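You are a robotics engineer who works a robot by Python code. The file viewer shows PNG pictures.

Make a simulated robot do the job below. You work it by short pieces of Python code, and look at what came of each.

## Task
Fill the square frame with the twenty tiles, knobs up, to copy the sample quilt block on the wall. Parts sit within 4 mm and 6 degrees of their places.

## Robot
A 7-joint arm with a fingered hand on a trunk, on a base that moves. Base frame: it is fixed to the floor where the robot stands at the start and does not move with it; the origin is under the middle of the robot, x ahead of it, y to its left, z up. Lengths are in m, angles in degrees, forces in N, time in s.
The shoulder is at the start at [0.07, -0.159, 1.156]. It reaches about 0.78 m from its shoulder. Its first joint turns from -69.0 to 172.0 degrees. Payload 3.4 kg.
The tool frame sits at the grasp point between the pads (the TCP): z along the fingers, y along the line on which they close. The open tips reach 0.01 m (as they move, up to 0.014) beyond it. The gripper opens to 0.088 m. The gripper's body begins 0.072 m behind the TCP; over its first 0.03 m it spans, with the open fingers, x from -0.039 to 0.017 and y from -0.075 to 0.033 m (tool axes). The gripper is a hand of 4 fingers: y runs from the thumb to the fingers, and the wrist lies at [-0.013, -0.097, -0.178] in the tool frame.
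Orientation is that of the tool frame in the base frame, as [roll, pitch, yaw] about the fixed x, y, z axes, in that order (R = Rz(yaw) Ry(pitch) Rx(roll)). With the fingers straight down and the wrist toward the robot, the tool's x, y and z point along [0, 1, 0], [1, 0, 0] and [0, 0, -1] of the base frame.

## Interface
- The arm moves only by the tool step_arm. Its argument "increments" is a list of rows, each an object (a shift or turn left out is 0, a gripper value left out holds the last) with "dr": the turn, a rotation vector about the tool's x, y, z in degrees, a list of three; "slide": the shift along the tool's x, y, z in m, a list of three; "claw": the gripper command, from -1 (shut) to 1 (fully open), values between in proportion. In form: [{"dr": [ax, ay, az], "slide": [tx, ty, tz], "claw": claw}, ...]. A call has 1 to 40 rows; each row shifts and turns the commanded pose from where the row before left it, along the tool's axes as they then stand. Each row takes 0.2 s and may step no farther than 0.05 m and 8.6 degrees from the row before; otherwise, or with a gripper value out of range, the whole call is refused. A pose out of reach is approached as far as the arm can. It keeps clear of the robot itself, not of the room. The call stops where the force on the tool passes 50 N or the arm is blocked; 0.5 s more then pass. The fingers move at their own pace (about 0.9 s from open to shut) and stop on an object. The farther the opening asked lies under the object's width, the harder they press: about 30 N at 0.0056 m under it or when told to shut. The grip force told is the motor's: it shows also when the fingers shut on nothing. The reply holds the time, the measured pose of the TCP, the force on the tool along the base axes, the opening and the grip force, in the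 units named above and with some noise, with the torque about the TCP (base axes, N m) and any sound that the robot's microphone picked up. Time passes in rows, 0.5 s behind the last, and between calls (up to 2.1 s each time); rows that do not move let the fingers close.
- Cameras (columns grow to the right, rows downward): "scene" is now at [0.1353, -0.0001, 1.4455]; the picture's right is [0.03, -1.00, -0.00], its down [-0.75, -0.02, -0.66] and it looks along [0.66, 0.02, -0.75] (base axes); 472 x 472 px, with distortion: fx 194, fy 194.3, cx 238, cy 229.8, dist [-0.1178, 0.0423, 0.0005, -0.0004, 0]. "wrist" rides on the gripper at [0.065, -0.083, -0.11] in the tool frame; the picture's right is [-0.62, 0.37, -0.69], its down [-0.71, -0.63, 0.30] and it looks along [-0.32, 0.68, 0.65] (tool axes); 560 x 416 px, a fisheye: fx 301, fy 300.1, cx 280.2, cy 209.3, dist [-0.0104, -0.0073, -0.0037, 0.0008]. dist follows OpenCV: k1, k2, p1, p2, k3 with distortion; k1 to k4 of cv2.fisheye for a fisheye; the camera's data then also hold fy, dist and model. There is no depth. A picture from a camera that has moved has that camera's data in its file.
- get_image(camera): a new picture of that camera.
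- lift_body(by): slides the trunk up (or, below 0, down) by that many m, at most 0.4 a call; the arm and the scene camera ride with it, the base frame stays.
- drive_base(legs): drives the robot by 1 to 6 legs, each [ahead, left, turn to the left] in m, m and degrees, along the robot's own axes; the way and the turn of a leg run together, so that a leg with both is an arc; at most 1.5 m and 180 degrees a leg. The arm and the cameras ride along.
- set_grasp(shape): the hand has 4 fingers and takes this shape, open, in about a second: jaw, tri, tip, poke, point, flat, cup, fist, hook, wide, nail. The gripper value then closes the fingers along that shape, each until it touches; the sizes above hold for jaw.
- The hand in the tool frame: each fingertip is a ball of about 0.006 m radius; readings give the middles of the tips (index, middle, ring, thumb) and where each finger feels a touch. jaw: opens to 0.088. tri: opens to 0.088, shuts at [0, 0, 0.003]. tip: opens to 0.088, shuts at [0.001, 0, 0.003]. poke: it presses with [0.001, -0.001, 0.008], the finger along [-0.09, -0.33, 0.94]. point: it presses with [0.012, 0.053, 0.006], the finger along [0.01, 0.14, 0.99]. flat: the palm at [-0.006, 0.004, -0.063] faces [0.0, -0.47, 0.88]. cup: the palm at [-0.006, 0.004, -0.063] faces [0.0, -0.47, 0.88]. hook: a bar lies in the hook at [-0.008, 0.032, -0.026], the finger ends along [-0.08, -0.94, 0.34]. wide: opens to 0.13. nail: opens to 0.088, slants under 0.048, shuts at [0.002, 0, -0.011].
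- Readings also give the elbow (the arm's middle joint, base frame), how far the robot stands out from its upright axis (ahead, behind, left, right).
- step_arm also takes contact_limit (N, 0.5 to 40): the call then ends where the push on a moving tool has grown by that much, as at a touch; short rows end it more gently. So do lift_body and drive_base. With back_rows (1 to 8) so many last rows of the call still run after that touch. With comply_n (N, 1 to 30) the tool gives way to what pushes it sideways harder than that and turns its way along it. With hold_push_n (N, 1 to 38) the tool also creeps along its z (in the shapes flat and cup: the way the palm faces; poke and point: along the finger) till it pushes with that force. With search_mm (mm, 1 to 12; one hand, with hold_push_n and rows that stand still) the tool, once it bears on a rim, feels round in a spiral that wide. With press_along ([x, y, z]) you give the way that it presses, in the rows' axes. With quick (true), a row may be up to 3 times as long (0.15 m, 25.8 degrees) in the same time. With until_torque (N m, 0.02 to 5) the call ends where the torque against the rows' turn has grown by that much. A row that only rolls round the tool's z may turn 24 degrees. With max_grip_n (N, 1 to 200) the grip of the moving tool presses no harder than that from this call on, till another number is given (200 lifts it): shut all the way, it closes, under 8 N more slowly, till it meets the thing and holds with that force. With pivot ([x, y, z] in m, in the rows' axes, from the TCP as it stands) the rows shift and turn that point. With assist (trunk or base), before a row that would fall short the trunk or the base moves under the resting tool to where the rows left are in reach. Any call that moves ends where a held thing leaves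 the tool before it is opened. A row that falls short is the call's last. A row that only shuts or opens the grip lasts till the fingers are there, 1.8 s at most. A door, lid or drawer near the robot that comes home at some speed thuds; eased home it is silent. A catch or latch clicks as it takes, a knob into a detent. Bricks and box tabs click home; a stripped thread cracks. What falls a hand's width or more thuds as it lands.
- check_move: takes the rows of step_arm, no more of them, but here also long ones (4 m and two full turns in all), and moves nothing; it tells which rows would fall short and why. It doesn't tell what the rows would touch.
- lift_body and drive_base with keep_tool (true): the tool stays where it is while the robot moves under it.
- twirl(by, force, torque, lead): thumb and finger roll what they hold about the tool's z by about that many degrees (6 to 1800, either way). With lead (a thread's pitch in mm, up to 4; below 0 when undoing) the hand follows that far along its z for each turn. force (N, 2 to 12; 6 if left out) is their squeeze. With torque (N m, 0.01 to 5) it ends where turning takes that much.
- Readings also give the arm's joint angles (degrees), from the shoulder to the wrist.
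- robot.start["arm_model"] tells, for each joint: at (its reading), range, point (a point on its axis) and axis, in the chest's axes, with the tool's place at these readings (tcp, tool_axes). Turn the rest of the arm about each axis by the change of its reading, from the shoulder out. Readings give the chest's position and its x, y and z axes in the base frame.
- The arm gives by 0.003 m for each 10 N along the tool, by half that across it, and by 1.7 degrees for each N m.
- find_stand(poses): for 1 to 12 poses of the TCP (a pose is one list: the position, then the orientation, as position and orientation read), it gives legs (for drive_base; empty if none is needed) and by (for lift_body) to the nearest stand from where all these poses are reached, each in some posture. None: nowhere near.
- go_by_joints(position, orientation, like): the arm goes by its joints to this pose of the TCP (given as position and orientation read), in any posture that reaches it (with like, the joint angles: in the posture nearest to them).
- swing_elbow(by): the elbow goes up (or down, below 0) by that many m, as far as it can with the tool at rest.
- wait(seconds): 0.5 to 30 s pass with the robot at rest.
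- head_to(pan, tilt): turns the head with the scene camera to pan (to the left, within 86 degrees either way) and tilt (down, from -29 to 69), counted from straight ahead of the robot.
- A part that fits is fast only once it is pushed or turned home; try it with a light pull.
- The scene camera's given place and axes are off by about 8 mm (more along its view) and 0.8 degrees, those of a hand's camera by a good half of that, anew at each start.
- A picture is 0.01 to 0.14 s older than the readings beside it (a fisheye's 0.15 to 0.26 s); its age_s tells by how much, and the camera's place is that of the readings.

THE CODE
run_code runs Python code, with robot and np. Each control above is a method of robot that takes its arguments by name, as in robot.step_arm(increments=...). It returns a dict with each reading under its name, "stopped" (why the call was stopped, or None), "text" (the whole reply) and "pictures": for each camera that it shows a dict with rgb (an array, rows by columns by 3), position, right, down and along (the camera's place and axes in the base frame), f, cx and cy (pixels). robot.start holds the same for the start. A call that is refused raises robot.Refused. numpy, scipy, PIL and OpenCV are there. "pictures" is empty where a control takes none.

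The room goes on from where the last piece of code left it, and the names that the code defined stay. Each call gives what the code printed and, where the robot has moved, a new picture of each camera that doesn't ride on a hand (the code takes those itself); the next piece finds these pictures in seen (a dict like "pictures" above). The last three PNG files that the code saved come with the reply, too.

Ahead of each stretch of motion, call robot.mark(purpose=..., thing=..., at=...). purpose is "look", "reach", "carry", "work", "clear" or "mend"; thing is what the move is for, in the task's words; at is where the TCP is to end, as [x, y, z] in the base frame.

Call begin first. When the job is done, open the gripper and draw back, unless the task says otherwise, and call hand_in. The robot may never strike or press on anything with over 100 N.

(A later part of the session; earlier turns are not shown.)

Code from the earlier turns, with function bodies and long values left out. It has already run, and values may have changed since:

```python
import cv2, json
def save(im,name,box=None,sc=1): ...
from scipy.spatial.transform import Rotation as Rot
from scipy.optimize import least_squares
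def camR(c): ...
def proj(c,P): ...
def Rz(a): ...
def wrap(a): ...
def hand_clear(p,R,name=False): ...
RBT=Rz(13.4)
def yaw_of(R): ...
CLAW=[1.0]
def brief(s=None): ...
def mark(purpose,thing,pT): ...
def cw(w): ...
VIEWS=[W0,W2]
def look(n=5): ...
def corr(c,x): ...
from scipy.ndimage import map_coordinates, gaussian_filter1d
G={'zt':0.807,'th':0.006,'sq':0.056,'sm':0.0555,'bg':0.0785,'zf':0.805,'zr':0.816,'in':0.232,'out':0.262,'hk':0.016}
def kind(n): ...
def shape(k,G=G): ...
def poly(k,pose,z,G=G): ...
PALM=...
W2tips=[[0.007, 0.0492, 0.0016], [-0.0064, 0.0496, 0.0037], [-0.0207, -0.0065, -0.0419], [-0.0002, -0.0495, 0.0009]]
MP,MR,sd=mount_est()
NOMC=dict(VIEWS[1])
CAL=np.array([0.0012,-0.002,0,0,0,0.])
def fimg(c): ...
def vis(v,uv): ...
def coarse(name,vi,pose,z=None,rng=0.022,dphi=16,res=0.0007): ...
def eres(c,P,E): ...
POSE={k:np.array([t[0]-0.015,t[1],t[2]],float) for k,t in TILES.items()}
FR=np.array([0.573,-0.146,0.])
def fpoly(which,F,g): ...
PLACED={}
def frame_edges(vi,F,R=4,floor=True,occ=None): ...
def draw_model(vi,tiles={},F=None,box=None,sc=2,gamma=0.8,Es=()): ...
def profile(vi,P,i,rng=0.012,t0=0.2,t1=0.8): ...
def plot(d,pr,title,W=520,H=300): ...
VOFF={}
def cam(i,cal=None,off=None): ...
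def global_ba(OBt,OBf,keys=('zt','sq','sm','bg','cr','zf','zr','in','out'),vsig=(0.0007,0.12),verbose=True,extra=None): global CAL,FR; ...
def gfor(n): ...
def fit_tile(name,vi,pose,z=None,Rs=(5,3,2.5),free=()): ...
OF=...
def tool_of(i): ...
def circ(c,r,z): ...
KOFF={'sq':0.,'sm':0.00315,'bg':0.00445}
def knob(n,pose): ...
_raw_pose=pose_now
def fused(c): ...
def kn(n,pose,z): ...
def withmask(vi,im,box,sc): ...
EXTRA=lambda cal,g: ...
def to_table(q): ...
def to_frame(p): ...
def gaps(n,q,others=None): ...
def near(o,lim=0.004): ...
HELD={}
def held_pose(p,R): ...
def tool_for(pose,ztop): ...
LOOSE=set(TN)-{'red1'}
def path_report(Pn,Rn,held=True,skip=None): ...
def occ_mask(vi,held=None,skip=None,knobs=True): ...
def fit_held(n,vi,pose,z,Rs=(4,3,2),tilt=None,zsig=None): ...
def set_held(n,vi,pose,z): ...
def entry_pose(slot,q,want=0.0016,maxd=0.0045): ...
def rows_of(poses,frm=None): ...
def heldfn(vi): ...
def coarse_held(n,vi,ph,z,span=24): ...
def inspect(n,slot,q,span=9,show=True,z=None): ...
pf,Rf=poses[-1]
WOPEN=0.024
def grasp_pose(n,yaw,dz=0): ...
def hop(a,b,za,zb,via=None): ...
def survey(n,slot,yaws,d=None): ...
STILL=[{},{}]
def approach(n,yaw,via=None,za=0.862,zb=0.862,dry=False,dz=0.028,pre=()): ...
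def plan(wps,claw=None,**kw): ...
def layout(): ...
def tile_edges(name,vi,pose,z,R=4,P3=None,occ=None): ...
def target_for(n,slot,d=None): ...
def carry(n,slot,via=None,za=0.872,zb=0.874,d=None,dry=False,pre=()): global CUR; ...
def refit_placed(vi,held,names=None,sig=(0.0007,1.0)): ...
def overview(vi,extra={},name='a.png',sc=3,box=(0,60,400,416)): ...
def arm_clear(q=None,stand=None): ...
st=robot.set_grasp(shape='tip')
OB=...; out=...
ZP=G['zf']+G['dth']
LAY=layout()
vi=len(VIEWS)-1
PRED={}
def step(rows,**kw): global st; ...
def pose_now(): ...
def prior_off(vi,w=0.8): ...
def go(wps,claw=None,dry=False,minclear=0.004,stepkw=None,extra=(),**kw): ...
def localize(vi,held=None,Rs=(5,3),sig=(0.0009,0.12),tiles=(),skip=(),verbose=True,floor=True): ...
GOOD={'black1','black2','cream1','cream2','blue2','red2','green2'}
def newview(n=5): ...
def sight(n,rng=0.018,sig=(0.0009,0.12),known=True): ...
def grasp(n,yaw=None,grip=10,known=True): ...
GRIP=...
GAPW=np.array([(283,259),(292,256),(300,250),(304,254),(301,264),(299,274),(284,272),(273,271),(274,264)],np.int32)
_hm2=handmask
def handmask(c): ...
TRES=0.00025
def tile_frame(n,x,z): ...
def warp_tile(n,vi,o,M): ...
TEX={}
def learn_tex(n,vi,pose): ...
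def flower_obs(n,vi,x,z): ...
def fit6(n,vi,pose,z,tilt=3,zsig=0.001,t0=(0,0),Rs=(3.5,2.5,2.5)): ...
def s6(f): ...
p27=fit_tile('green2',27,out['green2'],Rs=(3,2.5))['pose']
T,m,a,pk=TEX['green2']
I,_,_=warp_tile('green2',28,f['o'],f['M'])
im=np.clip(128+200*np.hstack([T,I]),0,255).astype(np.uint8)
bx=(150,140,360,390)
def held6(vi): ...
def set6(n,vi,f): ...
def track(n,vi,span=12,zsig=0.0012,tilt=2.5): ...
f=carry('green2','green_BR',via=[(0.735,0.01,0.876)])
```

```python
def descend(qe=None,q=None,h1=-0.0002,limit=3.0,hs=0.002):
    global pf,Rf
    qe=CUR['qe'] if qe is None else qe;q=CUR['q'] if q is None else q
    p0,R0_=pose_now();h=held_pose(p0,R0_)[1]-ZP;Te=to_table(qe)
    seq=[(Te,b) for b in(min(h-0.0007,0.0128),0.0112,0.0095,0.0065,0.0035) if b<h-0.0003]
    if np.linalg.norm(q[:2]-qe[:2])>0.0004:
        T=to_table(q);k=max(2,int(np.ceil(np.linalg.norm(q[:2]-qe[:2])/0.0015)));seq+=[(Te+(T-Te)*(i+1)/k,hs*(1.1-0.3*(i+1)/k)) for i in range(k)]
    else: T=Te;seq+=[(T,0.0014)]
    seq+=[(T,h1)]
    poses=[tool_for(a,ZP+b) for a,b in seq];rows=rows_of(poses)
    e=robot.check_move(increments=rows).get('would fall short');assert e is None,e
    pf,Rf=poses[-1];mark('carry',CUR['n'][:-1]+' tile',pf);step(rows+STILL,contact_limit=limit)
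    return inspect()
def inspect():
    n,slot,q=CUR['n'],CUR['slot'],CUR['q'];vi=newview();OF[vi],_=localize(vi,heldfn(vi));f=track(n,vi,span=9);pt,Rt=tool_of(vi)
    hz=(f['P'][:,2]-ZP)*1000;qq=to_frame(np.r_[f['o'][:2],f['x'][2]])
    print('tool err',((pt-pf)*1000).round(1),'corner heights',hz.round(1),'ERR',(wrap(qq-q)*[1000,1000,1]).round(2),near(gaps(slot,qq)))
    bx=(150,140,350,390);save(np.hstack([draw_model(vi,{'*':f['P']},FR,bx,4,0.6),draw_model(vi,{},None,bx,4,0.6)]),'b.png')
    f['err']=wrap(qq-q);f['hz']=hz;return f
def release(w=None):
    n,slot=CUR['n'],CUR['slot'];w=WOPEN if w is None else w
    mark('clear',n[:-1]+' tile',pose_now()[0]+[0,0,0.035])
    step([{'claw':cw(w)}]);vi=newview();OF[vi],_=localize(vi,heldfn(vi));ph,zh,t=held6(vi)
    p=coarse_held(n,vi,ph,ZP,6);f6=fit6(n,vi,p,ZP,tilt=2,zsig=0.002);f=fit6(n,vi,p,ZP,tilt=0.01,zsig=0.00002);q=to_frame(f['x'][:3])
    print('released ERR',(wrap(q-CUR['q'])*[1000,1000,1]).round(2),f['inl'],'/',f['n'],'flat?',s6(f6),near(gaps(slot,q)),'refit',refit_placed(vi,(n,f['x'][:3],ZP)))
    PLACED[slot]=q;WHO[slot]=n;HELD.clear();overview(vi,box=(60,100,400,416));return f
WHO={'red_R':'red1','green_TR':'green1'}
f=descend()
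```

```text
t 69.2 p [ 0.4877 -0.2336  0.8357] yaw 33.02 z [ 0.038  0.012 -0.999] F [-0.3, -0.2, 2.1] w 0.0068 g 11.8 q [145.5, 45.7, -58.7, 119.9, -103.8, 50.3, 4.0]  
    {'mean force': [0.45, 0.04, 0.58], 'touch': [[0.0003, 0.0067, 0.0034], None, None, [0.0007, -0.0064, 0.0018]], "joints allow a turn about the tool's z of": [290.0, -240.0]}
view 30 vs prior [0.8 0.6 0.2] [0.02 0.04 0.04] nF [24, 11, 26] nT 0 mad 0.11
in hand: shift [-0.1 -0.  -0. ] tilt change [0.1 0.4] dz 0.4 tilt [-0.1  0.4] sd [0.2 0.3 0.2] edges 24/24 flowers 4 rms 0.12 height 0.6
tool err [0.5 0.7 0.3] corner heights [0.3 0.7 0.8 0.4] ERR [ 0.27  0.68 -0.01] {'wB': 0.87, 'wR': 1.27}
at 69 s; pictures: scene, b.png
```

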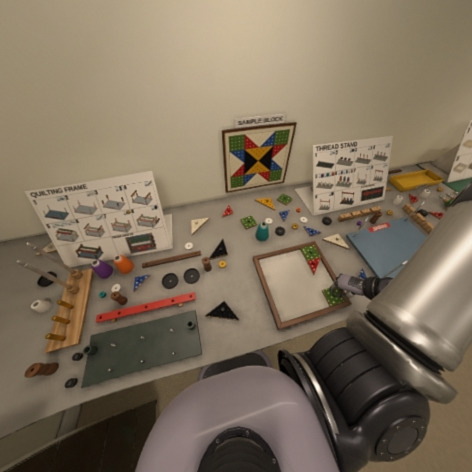

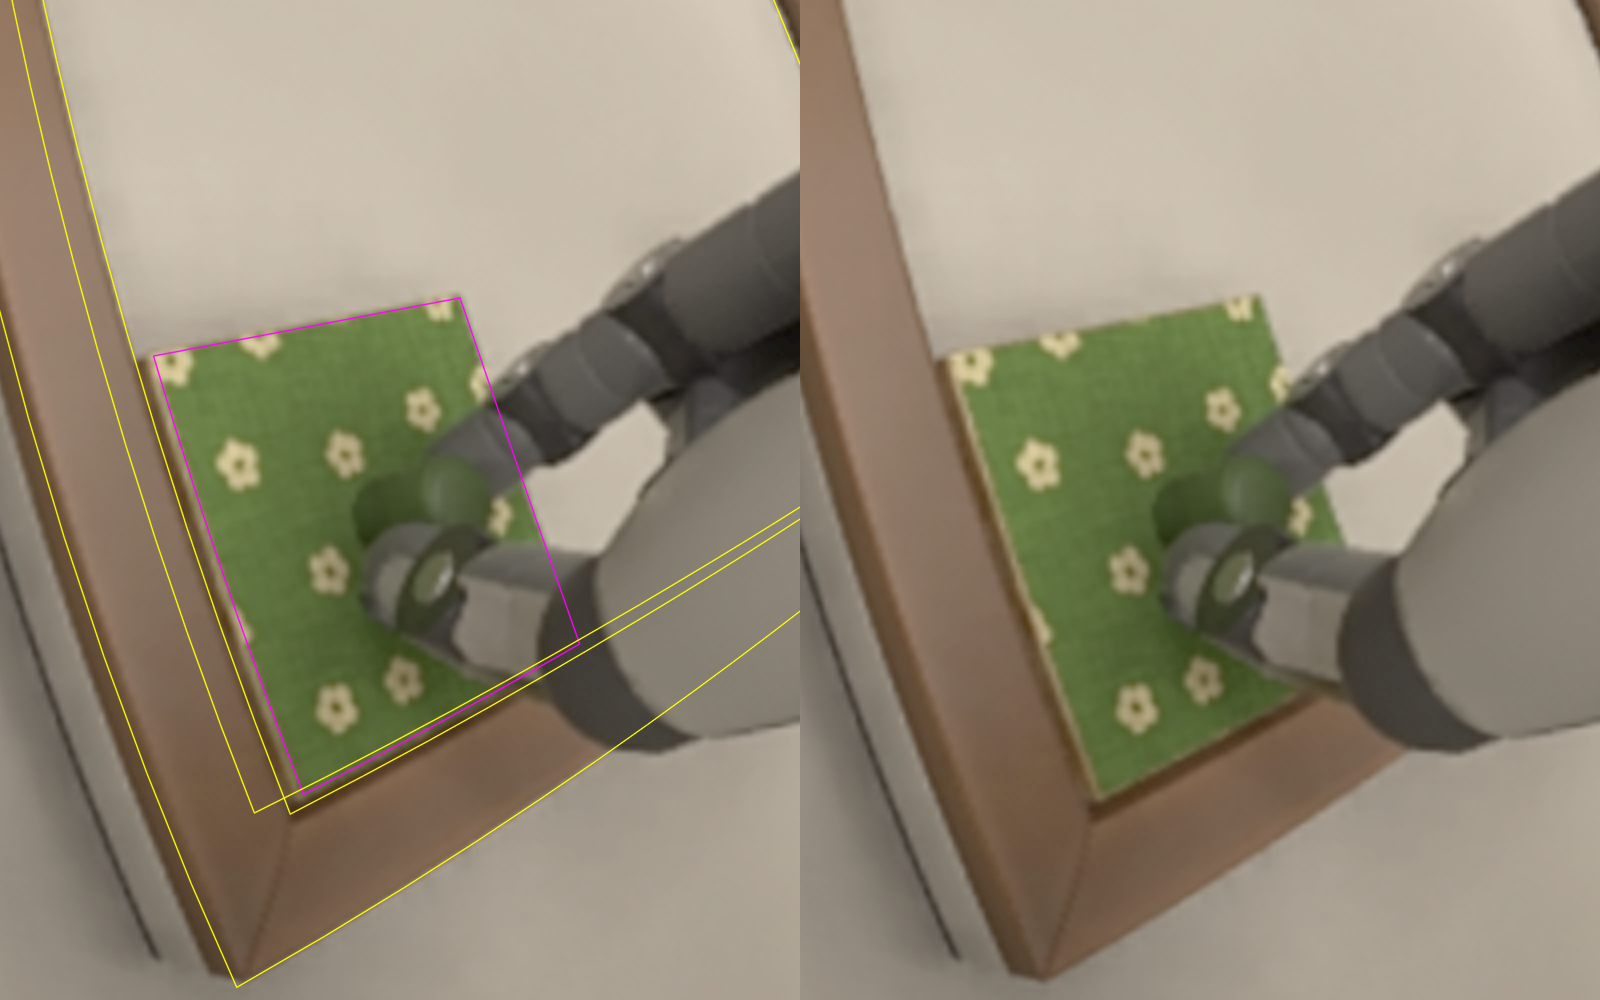

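```python
f=release()
POSE['cream1']=out['cream1']
survey('cream1','cream_R',(0,10,20,30))
approach('cream1',15,za=0.868,zb=0.866,dry=True)
approach('cream1',15,via=[(0.70,0.02,0.876)],za=0.868,zb=0.866,dry=True)
```

```text
t 70.9 p [ 0.4877 -0.2336  0.8352] yaw 33.02 z [ 0.038  0.012 -0.999] F [0.3, 0.8, 0.6] w 0.0245 g 0.1 q [145.5, 45.8, -58.6, 119.9, -103.8, 50.2, 3.9]  
    {'mean force': [0.0, -0.03, 0.52], "joints allow a turn about the tool's z of": [290.0, -240.0]}
view 31 vs prior [ 0.4  0.2 -0.4] [0.02 0.03 0.02] nF [24, 11, 25] nT 0 mad 0.11
released ERR [0.85 0.87 0.07] 23 / 24 flat? dz 0.5 tilt [0.2 0.4] sd [0.3 0.3 0.2] edges 23/24 flowers 3 rms 0.11 {'wB': 1.41, 'wR': 1.43} refit {}
cream1 cream_R turn 50
   0 (np.float64(0.036), np.str_('boardL')) (15, np.float64(0.107), np.float64(0.56)) (34, np.float64(0.231), np.float64(0.398)) None
   10 (np.float64(0.053), np.str_('boardL')) (16, np.float64(0.118), np.float64(0.559)) (35, np.float64(0.233), np.float64(0.411)) None
   20 (np.float64(0.057), np.str_('wall')) (18, np.float64(0.129), np.float64(0.561)) (36, np.float64(0.234), np.float64(0.424)) None
   30 (np.float64(0.056), np.str_('wall')) (18, np.float64(0.137), np.float64(0.567)) (37, np.float64(0.235), np.float64(0.435)) None
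([16, 12, 20, 25, 54, 66, 78, 55, 39, 37, 37, 42, 62, 51, 49, 54, 78, 104, 108, 103], np.float64(11.5))
rows 19 clear (np.float64(0.03), np.str_('teal'), 9) short None
([16, 12, 20, 27, 57, 82, 81, 58, 45, 44, 46, 58, 49, 45, 44, 58, 81, 108, 109, 103], np.float64(11.5))
rows 19 clear (np.float64(0.058), np.str_('wall'), 9) short None
at 71 s; pictures: scene, a.png
```

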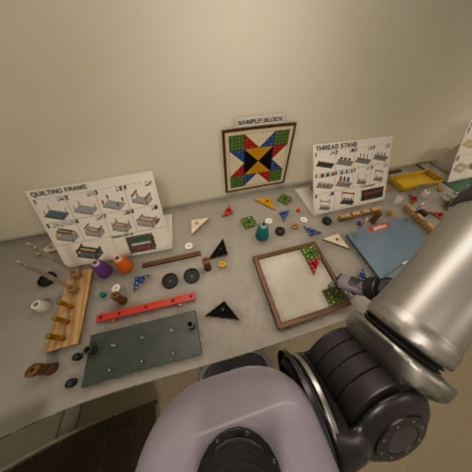

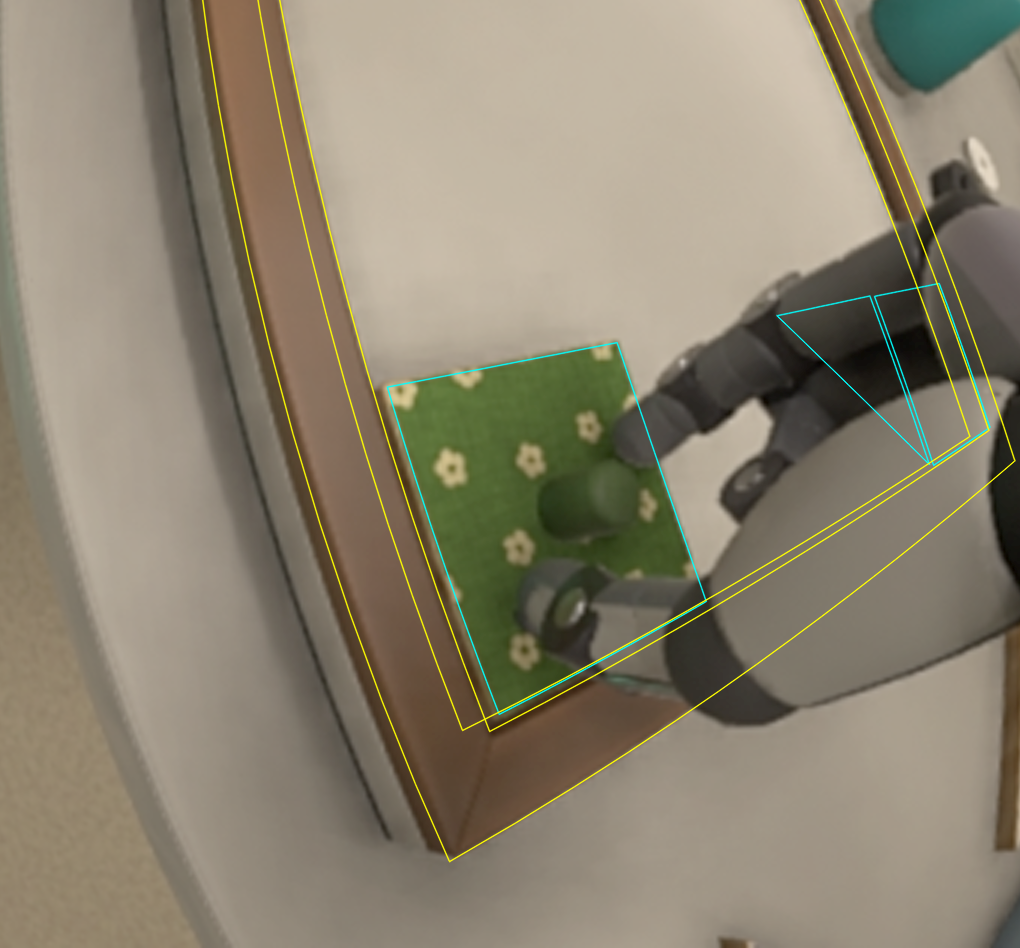

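```python
def rebundle(keys=('zt','sq','sm','bg','cr','zf','zr','in','out','dth')):
    global ZP,LAY
    tab={s:to_table(q) for s,q in PLACED.items()};F0=FR.copy();vl=len(VIEWS)-1
    o=global_ba(OB,{k:v for k,v in OF.items() if sum(len(e) for e in v.values())>5},keys=keys,vsig=(0.001,0.12),extra=EXTRA)
    POSE.update({k:v for k,v in o.items() if k in LOOSE or '@' in k});ZP=G['zf']+G['dth'];LAY=layout();return o
for n in('black2','cream1','green3'):
    for vi in(27,28):
        f=fit_tile(n,vi,POSE[n],Rs=(3,2.5))
        if f and f['sides']>=2 and f['inl']>0.8*f['n']: OB[vi,n]=f
OB[27,'green2']=fit_tile('green2',27,p27,Rs=(2.5,))
o=rebundle();GOOD.add('green3')
f=fit6('green2',31,to_table(PLACED['green_BR']),ZP,tilt=0.01,zsig=0.00002);PLACED['green_BR']=to_frame(f['x'][:3]);print(PLACED['green_BR'],s6(fit6('green2',31,f['x'][:3],ZP,zsig=0.003)))
def approach(n,yaw,via=None,za=0.868,zb=0.866,dry=False,dz=0.028,pre=(),known=True,sig=(0.0009,0.12)):
    h=grasp_pose(n,yaw,dz);w=list(pre)+hop(pre[-1] if pre else pose_now(),h,za,zb,via)[1 if pre else 0:]
    rows,Pn,Rn=plan(w,wmax=8.3);rep=path_report(Pn,Rn,False,n)
    if dry or min(rep[0][2:])<8: print(rep);go(w,dry=True,wmax=8.3);assert dry,'too near';return
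    mark('reach',n[:-1]+' tile',grasp_pose(n,yaw)[0]);go(w,claw=cw(WOPEN) if abs(CLAW[0]-cw(WOPEN))>0.02 else None,wmax=8.3,extra=STILL,minclear=0.008)
    print(arm_clear());f=sight(n,known=known,sig=sig);print('flowers',learn_tex(n,len(VIEWS)-1,f['pose']));return f
def grasp(n,yaw=None,grip=12,known=True):
    yaw=yaw_of(pose_now()[1]) if yaw is None else yaw;g=grasp_pose(n,yaw)
    rows,Pn,Rn=plan([g],vmax=0.012,ease=(0.5,0.2));assert robot.check_move(increments=rows).get('would fall short') is None
    assert hand_clear(*g)>0.003,hand_clear(*g,True)
    step(rows+[{},{'claw':-1}],max_grip_n=grip);vi=newview();LOOSE.discard(n)
    if known: localize(vi,lambda:(n,POSE[n],G['zt']),tiles=sorted(GOOD&LOOSE),Rs=(4,3))
    pt,Rt=tool_of(vi);p=coarse_held(n,vi,POSE[n],G['zt'],12);f=fit6(n,vi,p,G['zt']+0.0005,tilt=2,zsig=0.001);set6(n,vi,f)
    T=[t for t in st.get('touch',[]) if t is not None]
    print('arrive err',((pt-g[0])*1000).round(1),'tile moved',((f['x'][:3]-POSE[n])*[1000,1000,1]).round(1),'knob in tool',(Rt.T@(f['o']+f['M']@[KOFF[kind(n)],0,0.01]-pt)*1000).round(1),s6(f))
    save(draw_model(vi,{'a':f['P']},None,(130,120,370,400),3,0.6),'b.png');POSE[n]=f['x'][:3]
    return len(T)>=2 and st['gripper_force']>4
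f=approach('cream1',15)
```

```text
rms 0.1480964108276952 1847 CAL [ 1.7401 -1.4765  2.362 ] [ 0.0501 -0.1661  0.0994] sd [0.2567 0.2719 0.4175] [0.0678 0.049  0.0619]
FR [ 0.5746 -0.1468 -0.52  ] {'zt': (0.8082, 0.0004), 'sq': (0.0547, 0.0001), 'sm': (0.054, 0.0001), 'bg': (0.077, 0.0002), 'cr': (0.0019, 0.0002), 'zf': (0.8133, 0.0004), 'zr': (0.8209, 0.0004), 'in': (0.229, 0.0003), 'out': (0.2608, 0.0004), 'dth': (0.009, 0.0002)}
[-0.0851 -0.085   0.091 ] dz 0.5 tilt [0.1 0.4] sd [0.3 0.3 0.2] edges 23/24 flowers 3 rms 0.11
t 76.1 p [0.9317 0.1585 0.8514] yaw 14.90 z [ 0.001  0.009 -1.   ] F [0.5, -0.2, -0.1] w 0.0249 g 0.1 q [99.7, -7.8, 15.9, 46.1, -27.7, -18.2, 14.4]  
    {'mean force': [-0.17, 0.05, 0.11], "joints allow a turn about the tool's z of": [40.0, -30.0]}
('elbow', array([0.598, 0.039, 1.175]), 'fore 0.136 boardL', 'upper 0.288')
view 32 vs prior [-0.5 -0.4  0.1] [-0.02  0.01 -0.04] nF [0, 0, 0] nT 12 mad 0.06
seen cream1 [ 0.9298  0.1575 39.1313] moved [ 0.6  0.  -0.1] score 0.32 26 / 33 3 size ratio 0.986
flowers 4
at 76 s; pictures: scene, a.png
```

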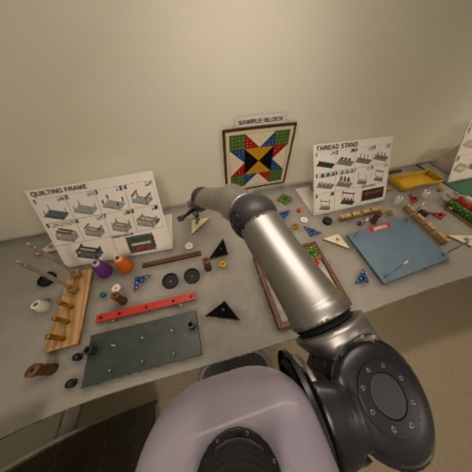

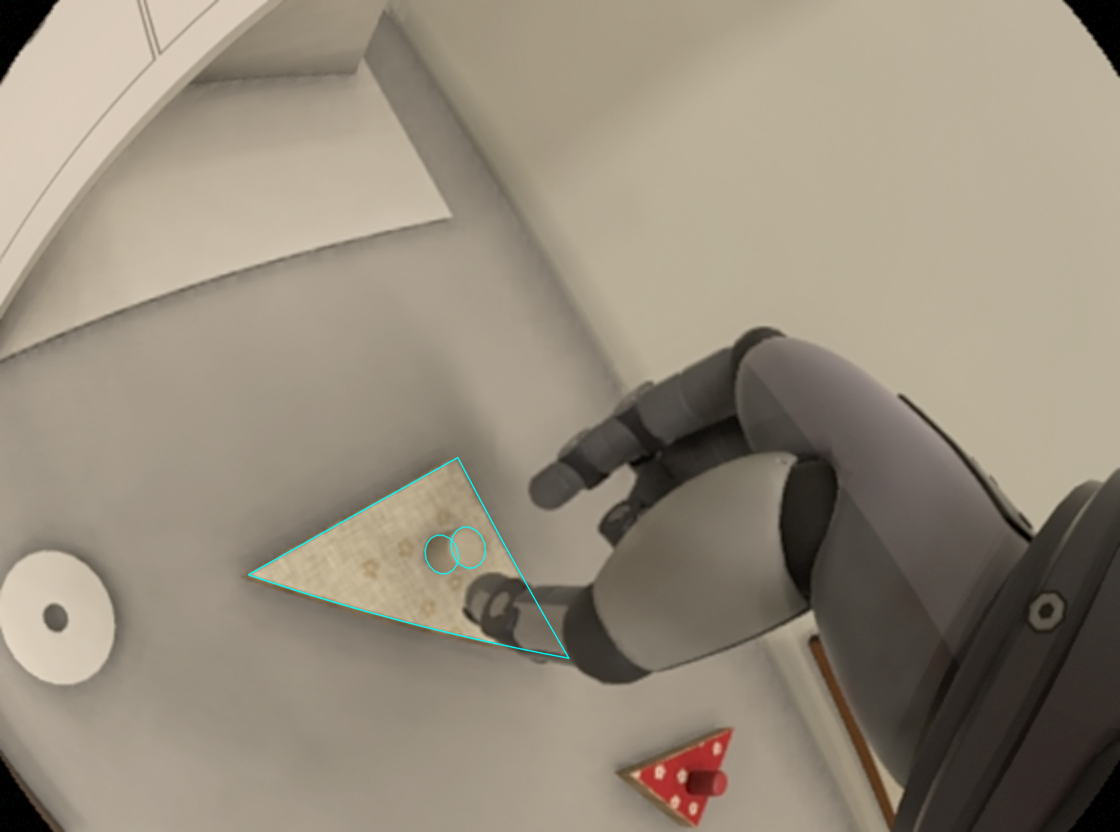

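```python
vi=len(VIEWS)-1;P=poly('bg',POSE['cream1'],G['zt'],gfor('cream1'));rows=[]
for i in range(3):
    d,pr,k,s_=profile(vi,P,i,0.006,0.05,0.95);rows.append(plot(d,np.nan_to_num(pr)*1.2,'slope %.2f px/mm %.2f'%(k,s_)))
save(np.hstack(rows),'b.png');save(draw_model(vi,{},None,(115,220,300,340),7,1.0),'a.png')
f=fit_tile('cream1',vi,POSE['cream1'],Rs=(3,2.5),free=('s',));print(f['size'],f['pose'],f['inl'],f['n'],G['bg'])
T,m,a,pk=TEX['cream1'];im=np.clip(128+600*T,0,255).astype(np.uint8)
for i,j in pk: cv2.circle(im,(int(j),int(i)),17,255,1)
save(im,'c.png',None,2)
```

```text
0.07782706102492155 [ 0.9292  0.1579 39.1623] 32 32 0.07700262492088364
at 76 s; pictures: b.png, a.png, c.png
```

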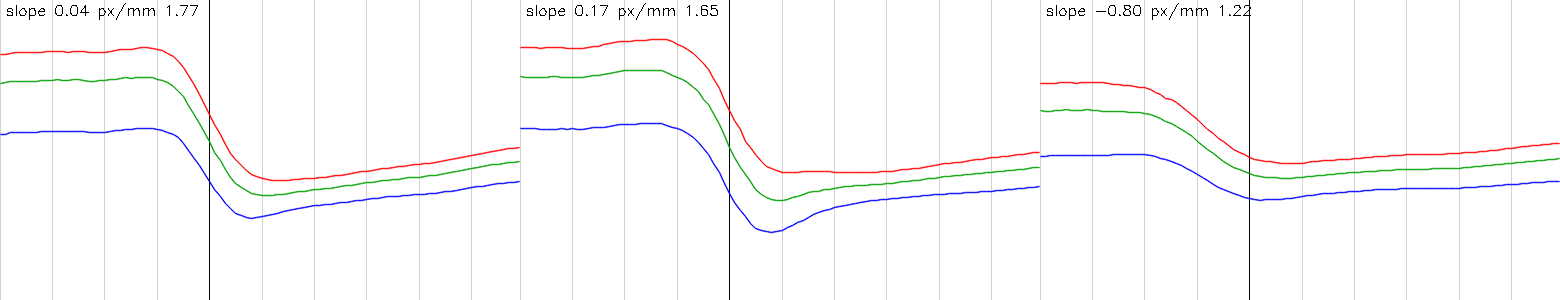

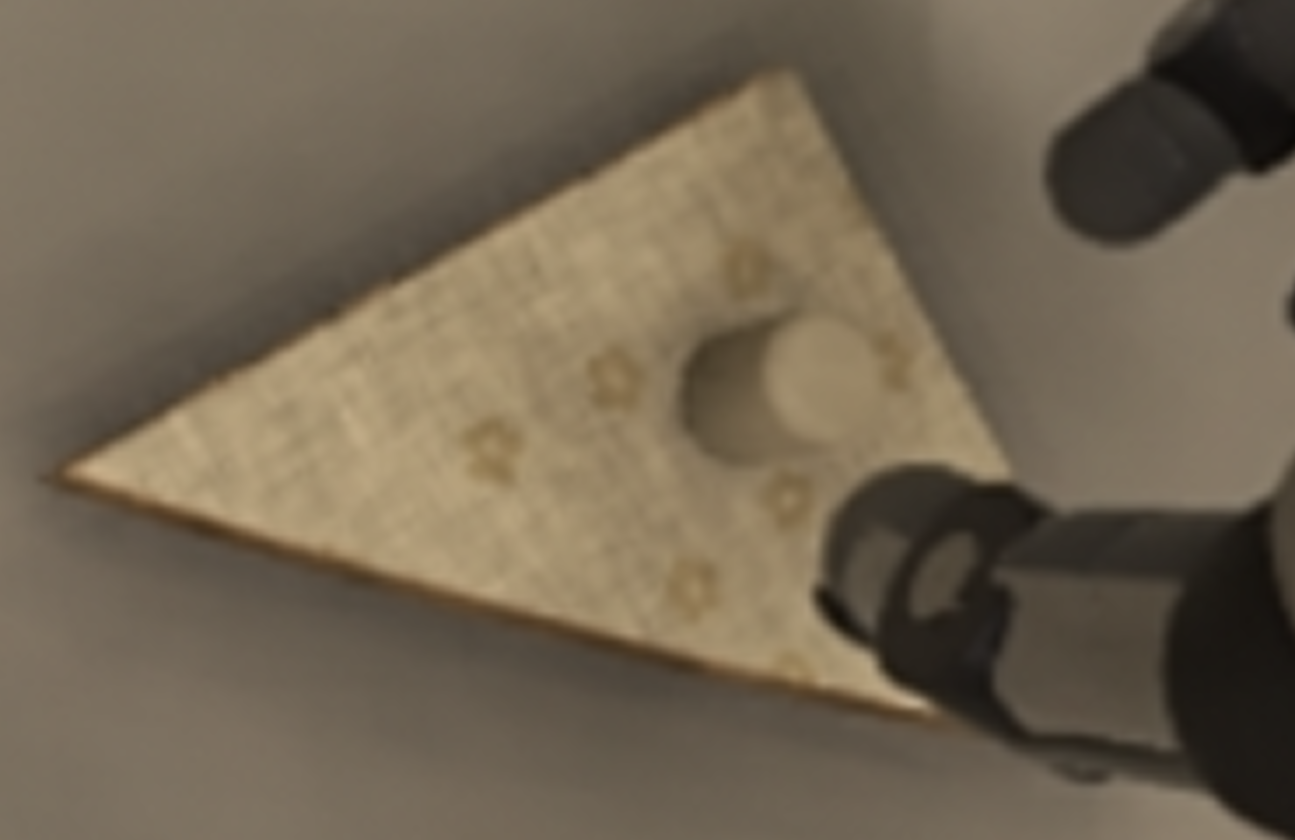

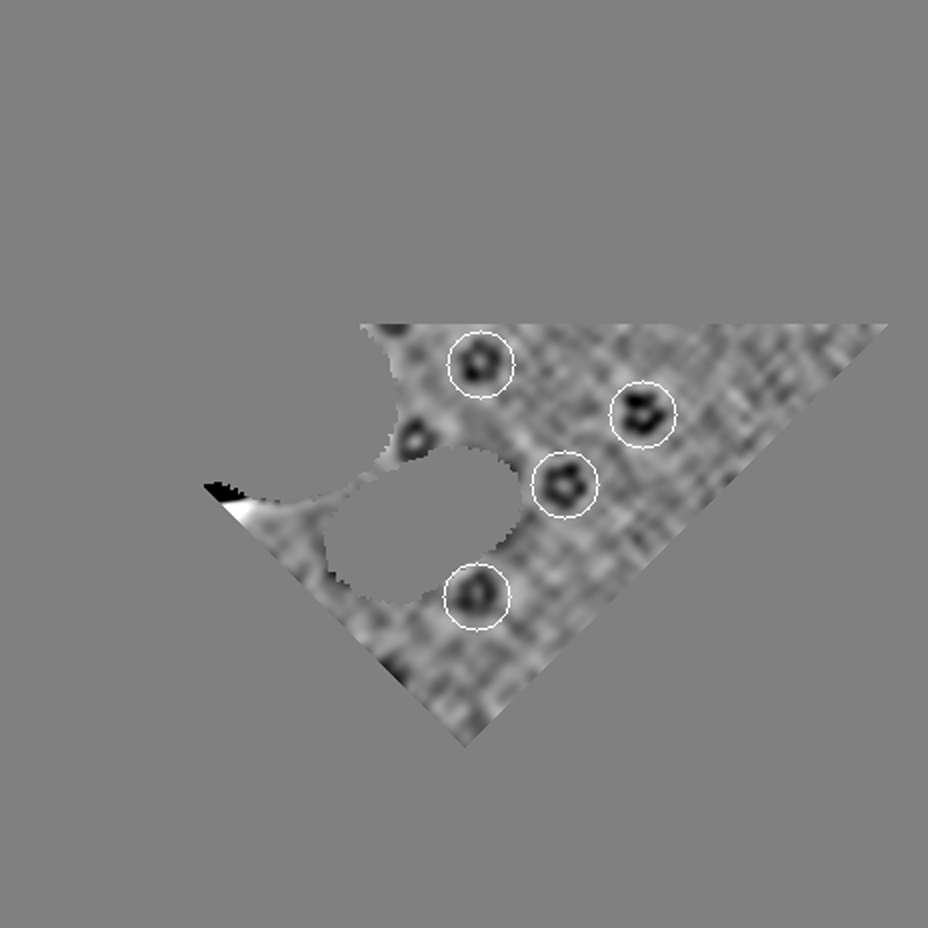

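```python
CRN=0.0009
def gfor(n):
    g=dict(G)
    if n.startswith('cream'): g['bg']=G['bg']+CRN
    return g
_lt=learn_tex
def learn_tex(n,vi,pose):
    k=_lt(n,vi,pose);T,m,a,pk=TEX[n];ok=cv2.erode(m.astype(np.uint8),np.ones((23,23),np.uint8))>0;pk=list(pk)
    if n.startswith('cream'):
        for i,j in np.argwhere(ok)[::7]:
            if min(np.hypot(i-p[0],j-p[1]) for p in pk+[(-99,-99)])>30: pk.append(np.array([i,j]))
    TEX[n]=(T,m,a,np.array(pk));return k,len(pk)
POSE['cream1']=fit_tile('cream1',vi,f['pose'],Rs=(3,2.5))['pose'];print(learn_tex('cream1',vi,POSE['cream1']))
ok=grasp('cream1');print(ok)
carry('cream1','cream_R',via=[(0.72,0.02,0.885)],za=0.875,dry=True)
carry('cream1','cream_R',via=[(0.76,0.05,0.88),(0.68,-0.03,0.878)],za=0.875,dry=True)
```

```text
(4, 22)
t 79.1 p [0.9329 0.1602 0.8214] yaw 14.90 z [-0.     0.002 -1.   ] F [-0.3, -0.5, 0.4] w 0.0056 g 5.5 q [93.2, -8.8, 15.6, 39.0, -27.9, -19.1, 13.3]  
    {'mean force': [0.02, -0.15, 0.03], 'touch': [[0.0011, 0.0037, 0.0045], None, None, [0.0005, -0.0071, 0.002]], "joints allow a turn about the tool's z of": [40.0, -20.0]}
view 33 vs prior [ 0.1  0.1 -0. ] [ 0.   -0.01  0.  ] nF [0, 0, 0] nT 12 mad 0.05
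arrive err [0.1 0.1 0.1] tile moved [-2.3  0.4  3.2] knob in tool [ 1.4 -2.3  2. ] dz 0.4 tilt [0.1 0.3] sd [0.2 0.3 0.2] edges 34/34 flowers 14 rms 0.09
True
target [ 0.     -0.0953 90.    ] {'wR': 0.6, 'red_R': 0.7, 'green_TR': 2.42, 'green_BR': 1.59} entry [-0.6  0.2  0. ] {'wR': 0.78, 'red_R': 1.01, 'green_TR': 3.02, 'green_BR': 1.03}
([59, 59, 63, 66, 59, 56, 38, 39, 41, 53, 40, 37, 40, 39, 38, 40, 21, 18, 14, 11], np.float64(6.8))
rows 19 clear (np.float64(0.057), np.str_('wall'), 9) short None
target [ 0.     -0.0953 90.    ] {'wR': 0.6, 'red_R': 0.7, 'green_TR': 2.42, 'green_BR': 1.59} entry [-0.6  0.2  0. ] {'wR': 0.78, 'red_R': 1.01, 'green_TR': 3.02, 'green_BR': 1.03}
([59, 59, 63, 66, 58, 55, 36, 37, 38, 48, 38, 37, 36, 36, 36, 40, 20, 18, 14, 11], np.float64(6.8))
rows 19 clear (np.float64(0.057), np.str_('wall'), 9) short None
at 79 s; pictures: scene, b.png
```

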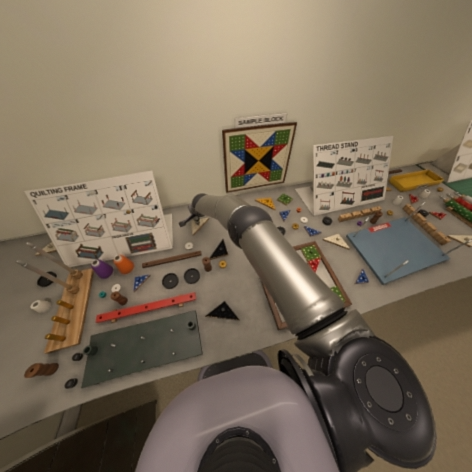

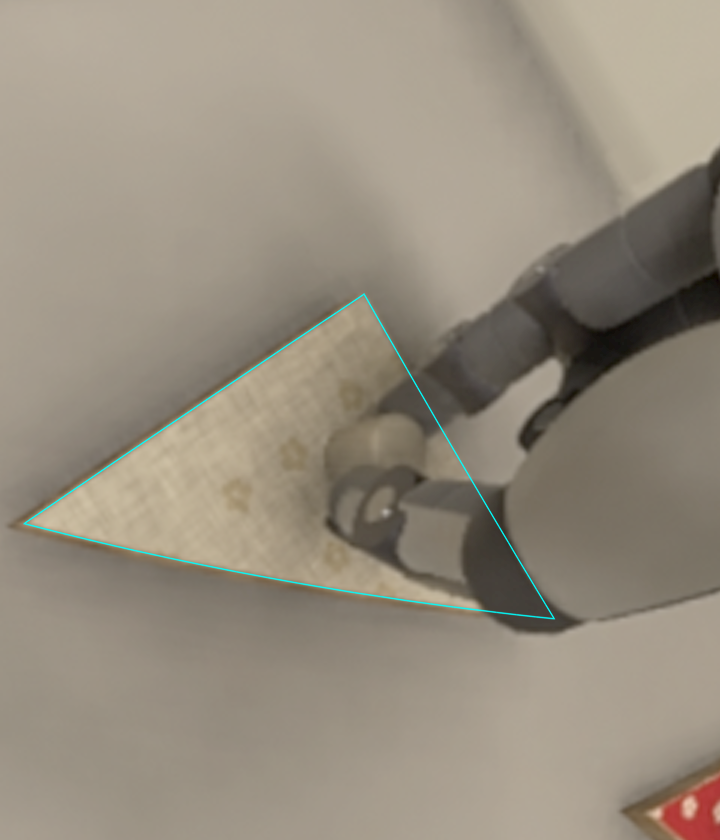

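```python
KT=np.array([0.0008,-0.0003,0])
f=carry('cream1','cream_R',via=[(0.73,0.02,0.88)],za=0.875);print(arm_clear())
```

```text
target [ 0.     -0.0953 90.    ] {'wR': 0.6, 'red_R': 0.7, 'green_TR': 2.42, 'green_BR': 1.59} entry [-0.6  0.2  0. ] {'wR': 0.78, 'red_R': 1.01, 'green_TR': 3.02, 'green_BR': 1.03}
t 84.4 p [ 0.5768 -0.2366  0.8502] yaw 62.10 z [ 0.002 -0.001 -1.   ] F [0.0, 1.2, -0.3] w 0.0047 g 5.6 q [159.7, 59.7, -38.1, 100.6, 8.9, -42.1, -129.3]  
    {'mean force': [-0.34, -0.03, -0.2], 'touch': [[0.0012, 0.004, 0.0039], None, None, [0.001, -0.0071, 0.0028]], "joints allow a turn about the tool's z of": [40.0, -130.0]}
view 34 vs prior [ 0.5 -0.   1.6] [ 0.05 -0.09  0.01] nF [30, 5, 33] nT 24 mad 0.13
in hand: shift [-0.4  0.3 -2.7] tilt change [-3.6  2.6] dz -0.4 tilt [-3.6  2.6] sd [0.2 0.2 0.2] edges 28/32 flowers 17 rms 0.15 height 15.4
refit {'green_BR': ([-1.3, -0.0, -0.2], 34, 34)}
target [ 0.     -0.0953 90.    ] {'wR': 0.6, 'red_R': 0.7, 'green_TR': 2.42, 'green_BR': 2.67} entry [-1.3  0.7  0. ] {'wR': 1.27, 'red_R': 1.17, 'green_TR': 3.74, 'green_BR': 1.35}
('elbow', array([ 0.384, -0.258,  1.267]), 'fore 0.115 rodsR', 'upper 0.343')
at 84 s; pictures: scene, a.png
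```

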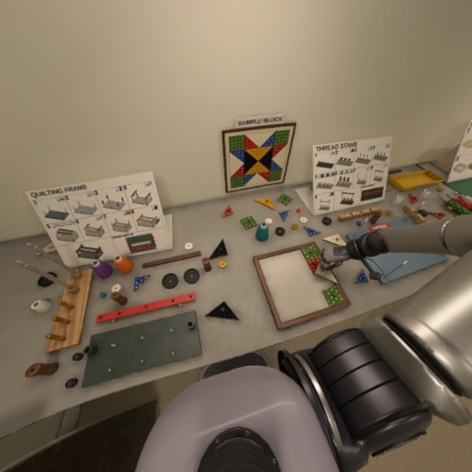

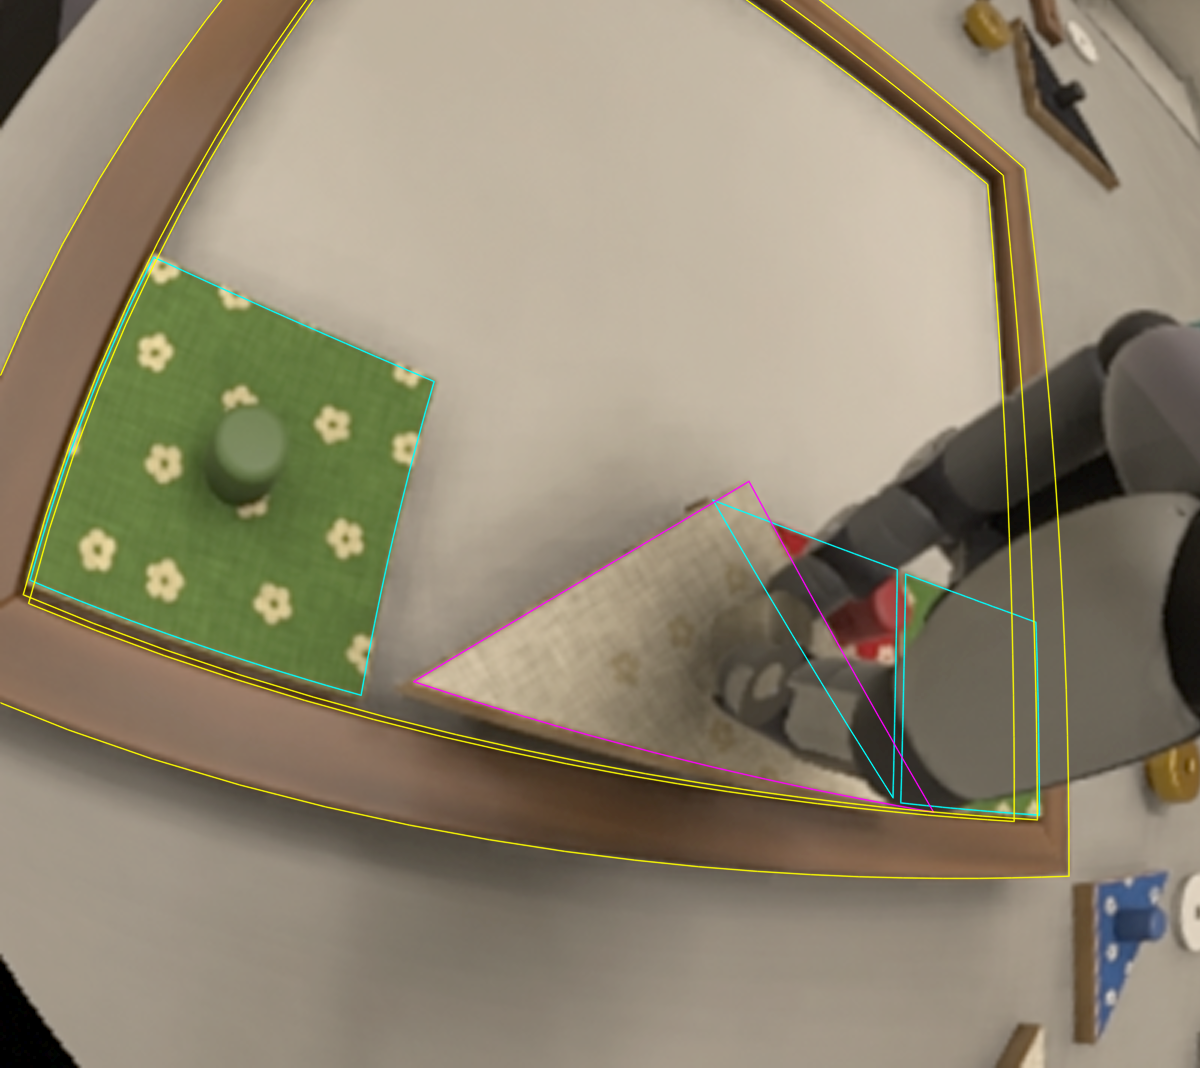

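```python
POSE['green_BR@0']=to_table(PLACED['green_BR'])
for vi in(31,34): OB[vi,'green_BR@0']=fit_tile('green_BR',vi,POSE['green_BR@0'],ZP,Rs=(4,3,2.5))
def resid_report(views):
    for i in views:
        c=cam(i);s_=''
        for w,E in OF[i].items():
            if not E: continue
            P=fpoly(w,FR,G);r=eres(c,P,E);idx=np.array([e[0] for e in E])
            for k in np.unique(idx):
                A,B=P[k],P[(k+1)%4];e=(B-A)/np.linalg.norm(B-A);sl=((c['position']-A)@[e[1],-e[0],0])/(c['position'][2]-A[2])
                s_+=' %s%d(sl %.2f n%d) %.2f±%.2f'%(w[0],k,sl,(idx==k).sum(),np.median(r[idx==k]),np.std(r[idx==k]))
        print(i,s_)
resid_report([29,31,34])
save(np.hstack([draw_model(34,{},FR,(0,130,70,290),8,0.7),draw_model(34,{},None,(0,130,70,290),8,0.7),draw_model(31,{},None,(160,220,240,380),8,0.7)]),'a.png')
h0=held6(34);o=rebundle();resid_report([1,2,3,9,12,14,17,26,29,31,34]);print(to_frame(POSE['green_BR@0']),[ (eres(cam(i),poly('sq',POSE['green_BR@0'],ZP),OB[i,'green_BR@0']['E'])).round(1) for i in(31,34)])
```

```text
29  f0(sl -1.33 n15) -0.04±0.07 f3(sl -2.11 n9) -0.17±0.07 i1(sl 0.54 n15) -0.02±0.48 o0(sl -1.52 n13) 0.10±0.04 o2(sl -0.40 n5) -0.02±0.06 o3(sl -2.35 n11) 0.14±0.11
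31  f0(sl -1.51 n15) -0.02±0.06 f3(sl -2.37 n9) -0.18±0.04 i1(sl 0.63 n11) -0.02±0.55 o0(sl -1.74 n12) 0.05±0.04 o2(sl -0.42 n3) 0.01±0.10 o3(sl -2.65 n10) 0.16±0.70
34  f0(sl -1.67 n15) -0.08±0.10 f1(sl -0.16 n9) 0.16±0.04 f3(sl -1.40 n6) 0.01±0.18 i2(sl 0.12 n5) -2.19±1.15 o0(sl -1.88 n14) -0.02±0.12 o1(sl -0.28 n11) 0.05±0.10 o3(sl -1.59 n8) 0.20±0.13
rms 0.1570475677192646 1973 CAL [ 1.7451 -1.4284  2.3273] [ 0.0556 -0.1675  0.105 ] sd [0.254  0.2695 0.4142] [0.0666 0.0468 0.0606]
FR [ 0.5747 -0.1469 -0.51  ] {'zt': (0.8082, 0.0004), 'sq': (0.0547, 0.0001), 'sm': (0.0539, 0.0001), 'bg': (0.077, 0.0002), 'cr': (0.0019, 0.0002), 'zf': (0.8133, 0.0004), 'zr': (0.8209, 0.0004), 'in': (0.229, 0.0003), 'out': (0.2608, 0.0004), 'dth': (0.0094, 0.0002)}
1  f3(sl -0.44 n13) 0.06±0.02 i2(sl 0.01 n15) -0.21±0.12 o2(sl -0.04 n16) 0.51±0.29 o3(sl -0.51 n14) -0.06±0.05
2  f0(sl -0.47 n7) 0.04±0.04 f2(sl -0.45 n6) 0.02±0.06 f3(sl -0.52 n14) -0.00±0.06 o0(sl -0.55 n8) -0.14±0.07 o2(sl -0.53 n4) -0.12±0.06 o3(sl -0.60 n15) -0.09±0.05
3  f3(sl -0.66 n6) 0.03±0.05 i0(sl 0.02 n11) 0.15±0.08 o0(sl -0.06 n11) -0.25±0.80 o3(sl -0.77 n7) 0.05±0.02
9  f1(sl -1.65 n6) 0.13±0.06 f2(sl -0.74 n4) 0.03±0.02 i3(sl 0.06 n10) -0.05±0.04 o1(sl -1.86 n5) -0.24±0.49 o2(sl -0.89 n6) -0.09±0.06 o3(sl -0.06 n10) 0.05±0.04
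12  f1(sl -1.75 n5) 0.09±0.04 f2(sl -0.89 n5) 0.01±0.03 f3(sl -0.01 n10) 0.07±0.08 o1(sl -1.99 n6) -0.36±1.20 o2(sl -1.07 n7) -0.02±0.60 o3(sl -0.14 n9) -0.02±0.05
14  f1(sl -1.78 n6) 0.01±0.06 f2(sl -0.85 n3) 0.14±0.04 i3(sl 0.03 n10) 0.13±0.06 o1(sl -2.02 n5) -1.35±0.41 o2(sl -1.04 n5) -0.16±0.09 o3(sl -0.10 n9) -0.05±0.09
17  f0(sl -1.06 n6) 0.06±0.01 f3(sl -0.86 n11) 0.02±0.06 o0(sl -1.23 n2) -0.09±0.05 o2(sl -0.66 n5) 0.02±0.10 o3(sl -1.02 n12) -0.02±0.06
26  f0(sl -0.97 n7) 0.06±0.04 f3(sl -0.76 n9) -0.04±0.05 o0(sl -1.12 n7) -0.04±0.06 o2(sl -0.53 n2) 0.02±0.03 o3(sl -0.90 n17) 0.01±0.06
29  f0(sl -1.33 n15) -0.03±0.07 f3(sl -2.11 n9) -0.16±0.07 i1(sl 0.54 n15) -0.01±0.49 o0(sl -1.52 n13) 0.09±0.04 o2(sl -0.40 n5) -0.02±0.06 o3(sl -2.34 n11) 0.13±0.11
31  f0(sl -1.51 n15) -0.03±0.08 f3(sl -2.38 n9) -0.23±0.05 i1(sl 0.63 n11) -0.44±0.73 o0(sl -1.74 n12) 0.05±0.05 o2(sl -0.42 n3) 0.01±0.04 o3(sl -2.66 n10) 0.08±0.69
34  f0(sl -1.67 n15) -0.07±0.10 f1(sl -0.16 n9) 0.13±0.06 f3(sl -1.40 n6) 0.06±0.18 i2(sl 0.12 n5) -2.50±1.31 o0(sl -1.88 n14) -0.05±0.11 o1(sl -0.28 n11) 0.09±0.04 o3(sl -1.59 n8) 0.24±0.16
[-0.0862 -0.0852 -0.055 ] [array([-0.2,  0. , -0. , -0. , -0. ,  0. , -0.1,  0.3,  0.3,  0.4,  0.3,  0.3,  0.1,  1. ,  0.1,  0.2,  0.1, -0. , -0.1,  0.5,  0.5,  0.3,  0.2, -0.1]), array([-0.3, -0.2, -0.2, -0.1, -0.2, -0.2, -0.2, -0.2, -0.2, -0.1, -0.3, -0.2, -0. ,  0.1, -0.1, -0.2, -0.1, -0. , -0.1, -0.1, -0.1, -0.1, -0.1, -0.2, -0.1,
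       -0.1, -0.1, -0. ,  0.1, -0.1, -0. , -0.1,  0. ,  0.1])]
at 84 s; pictures: a.png
```

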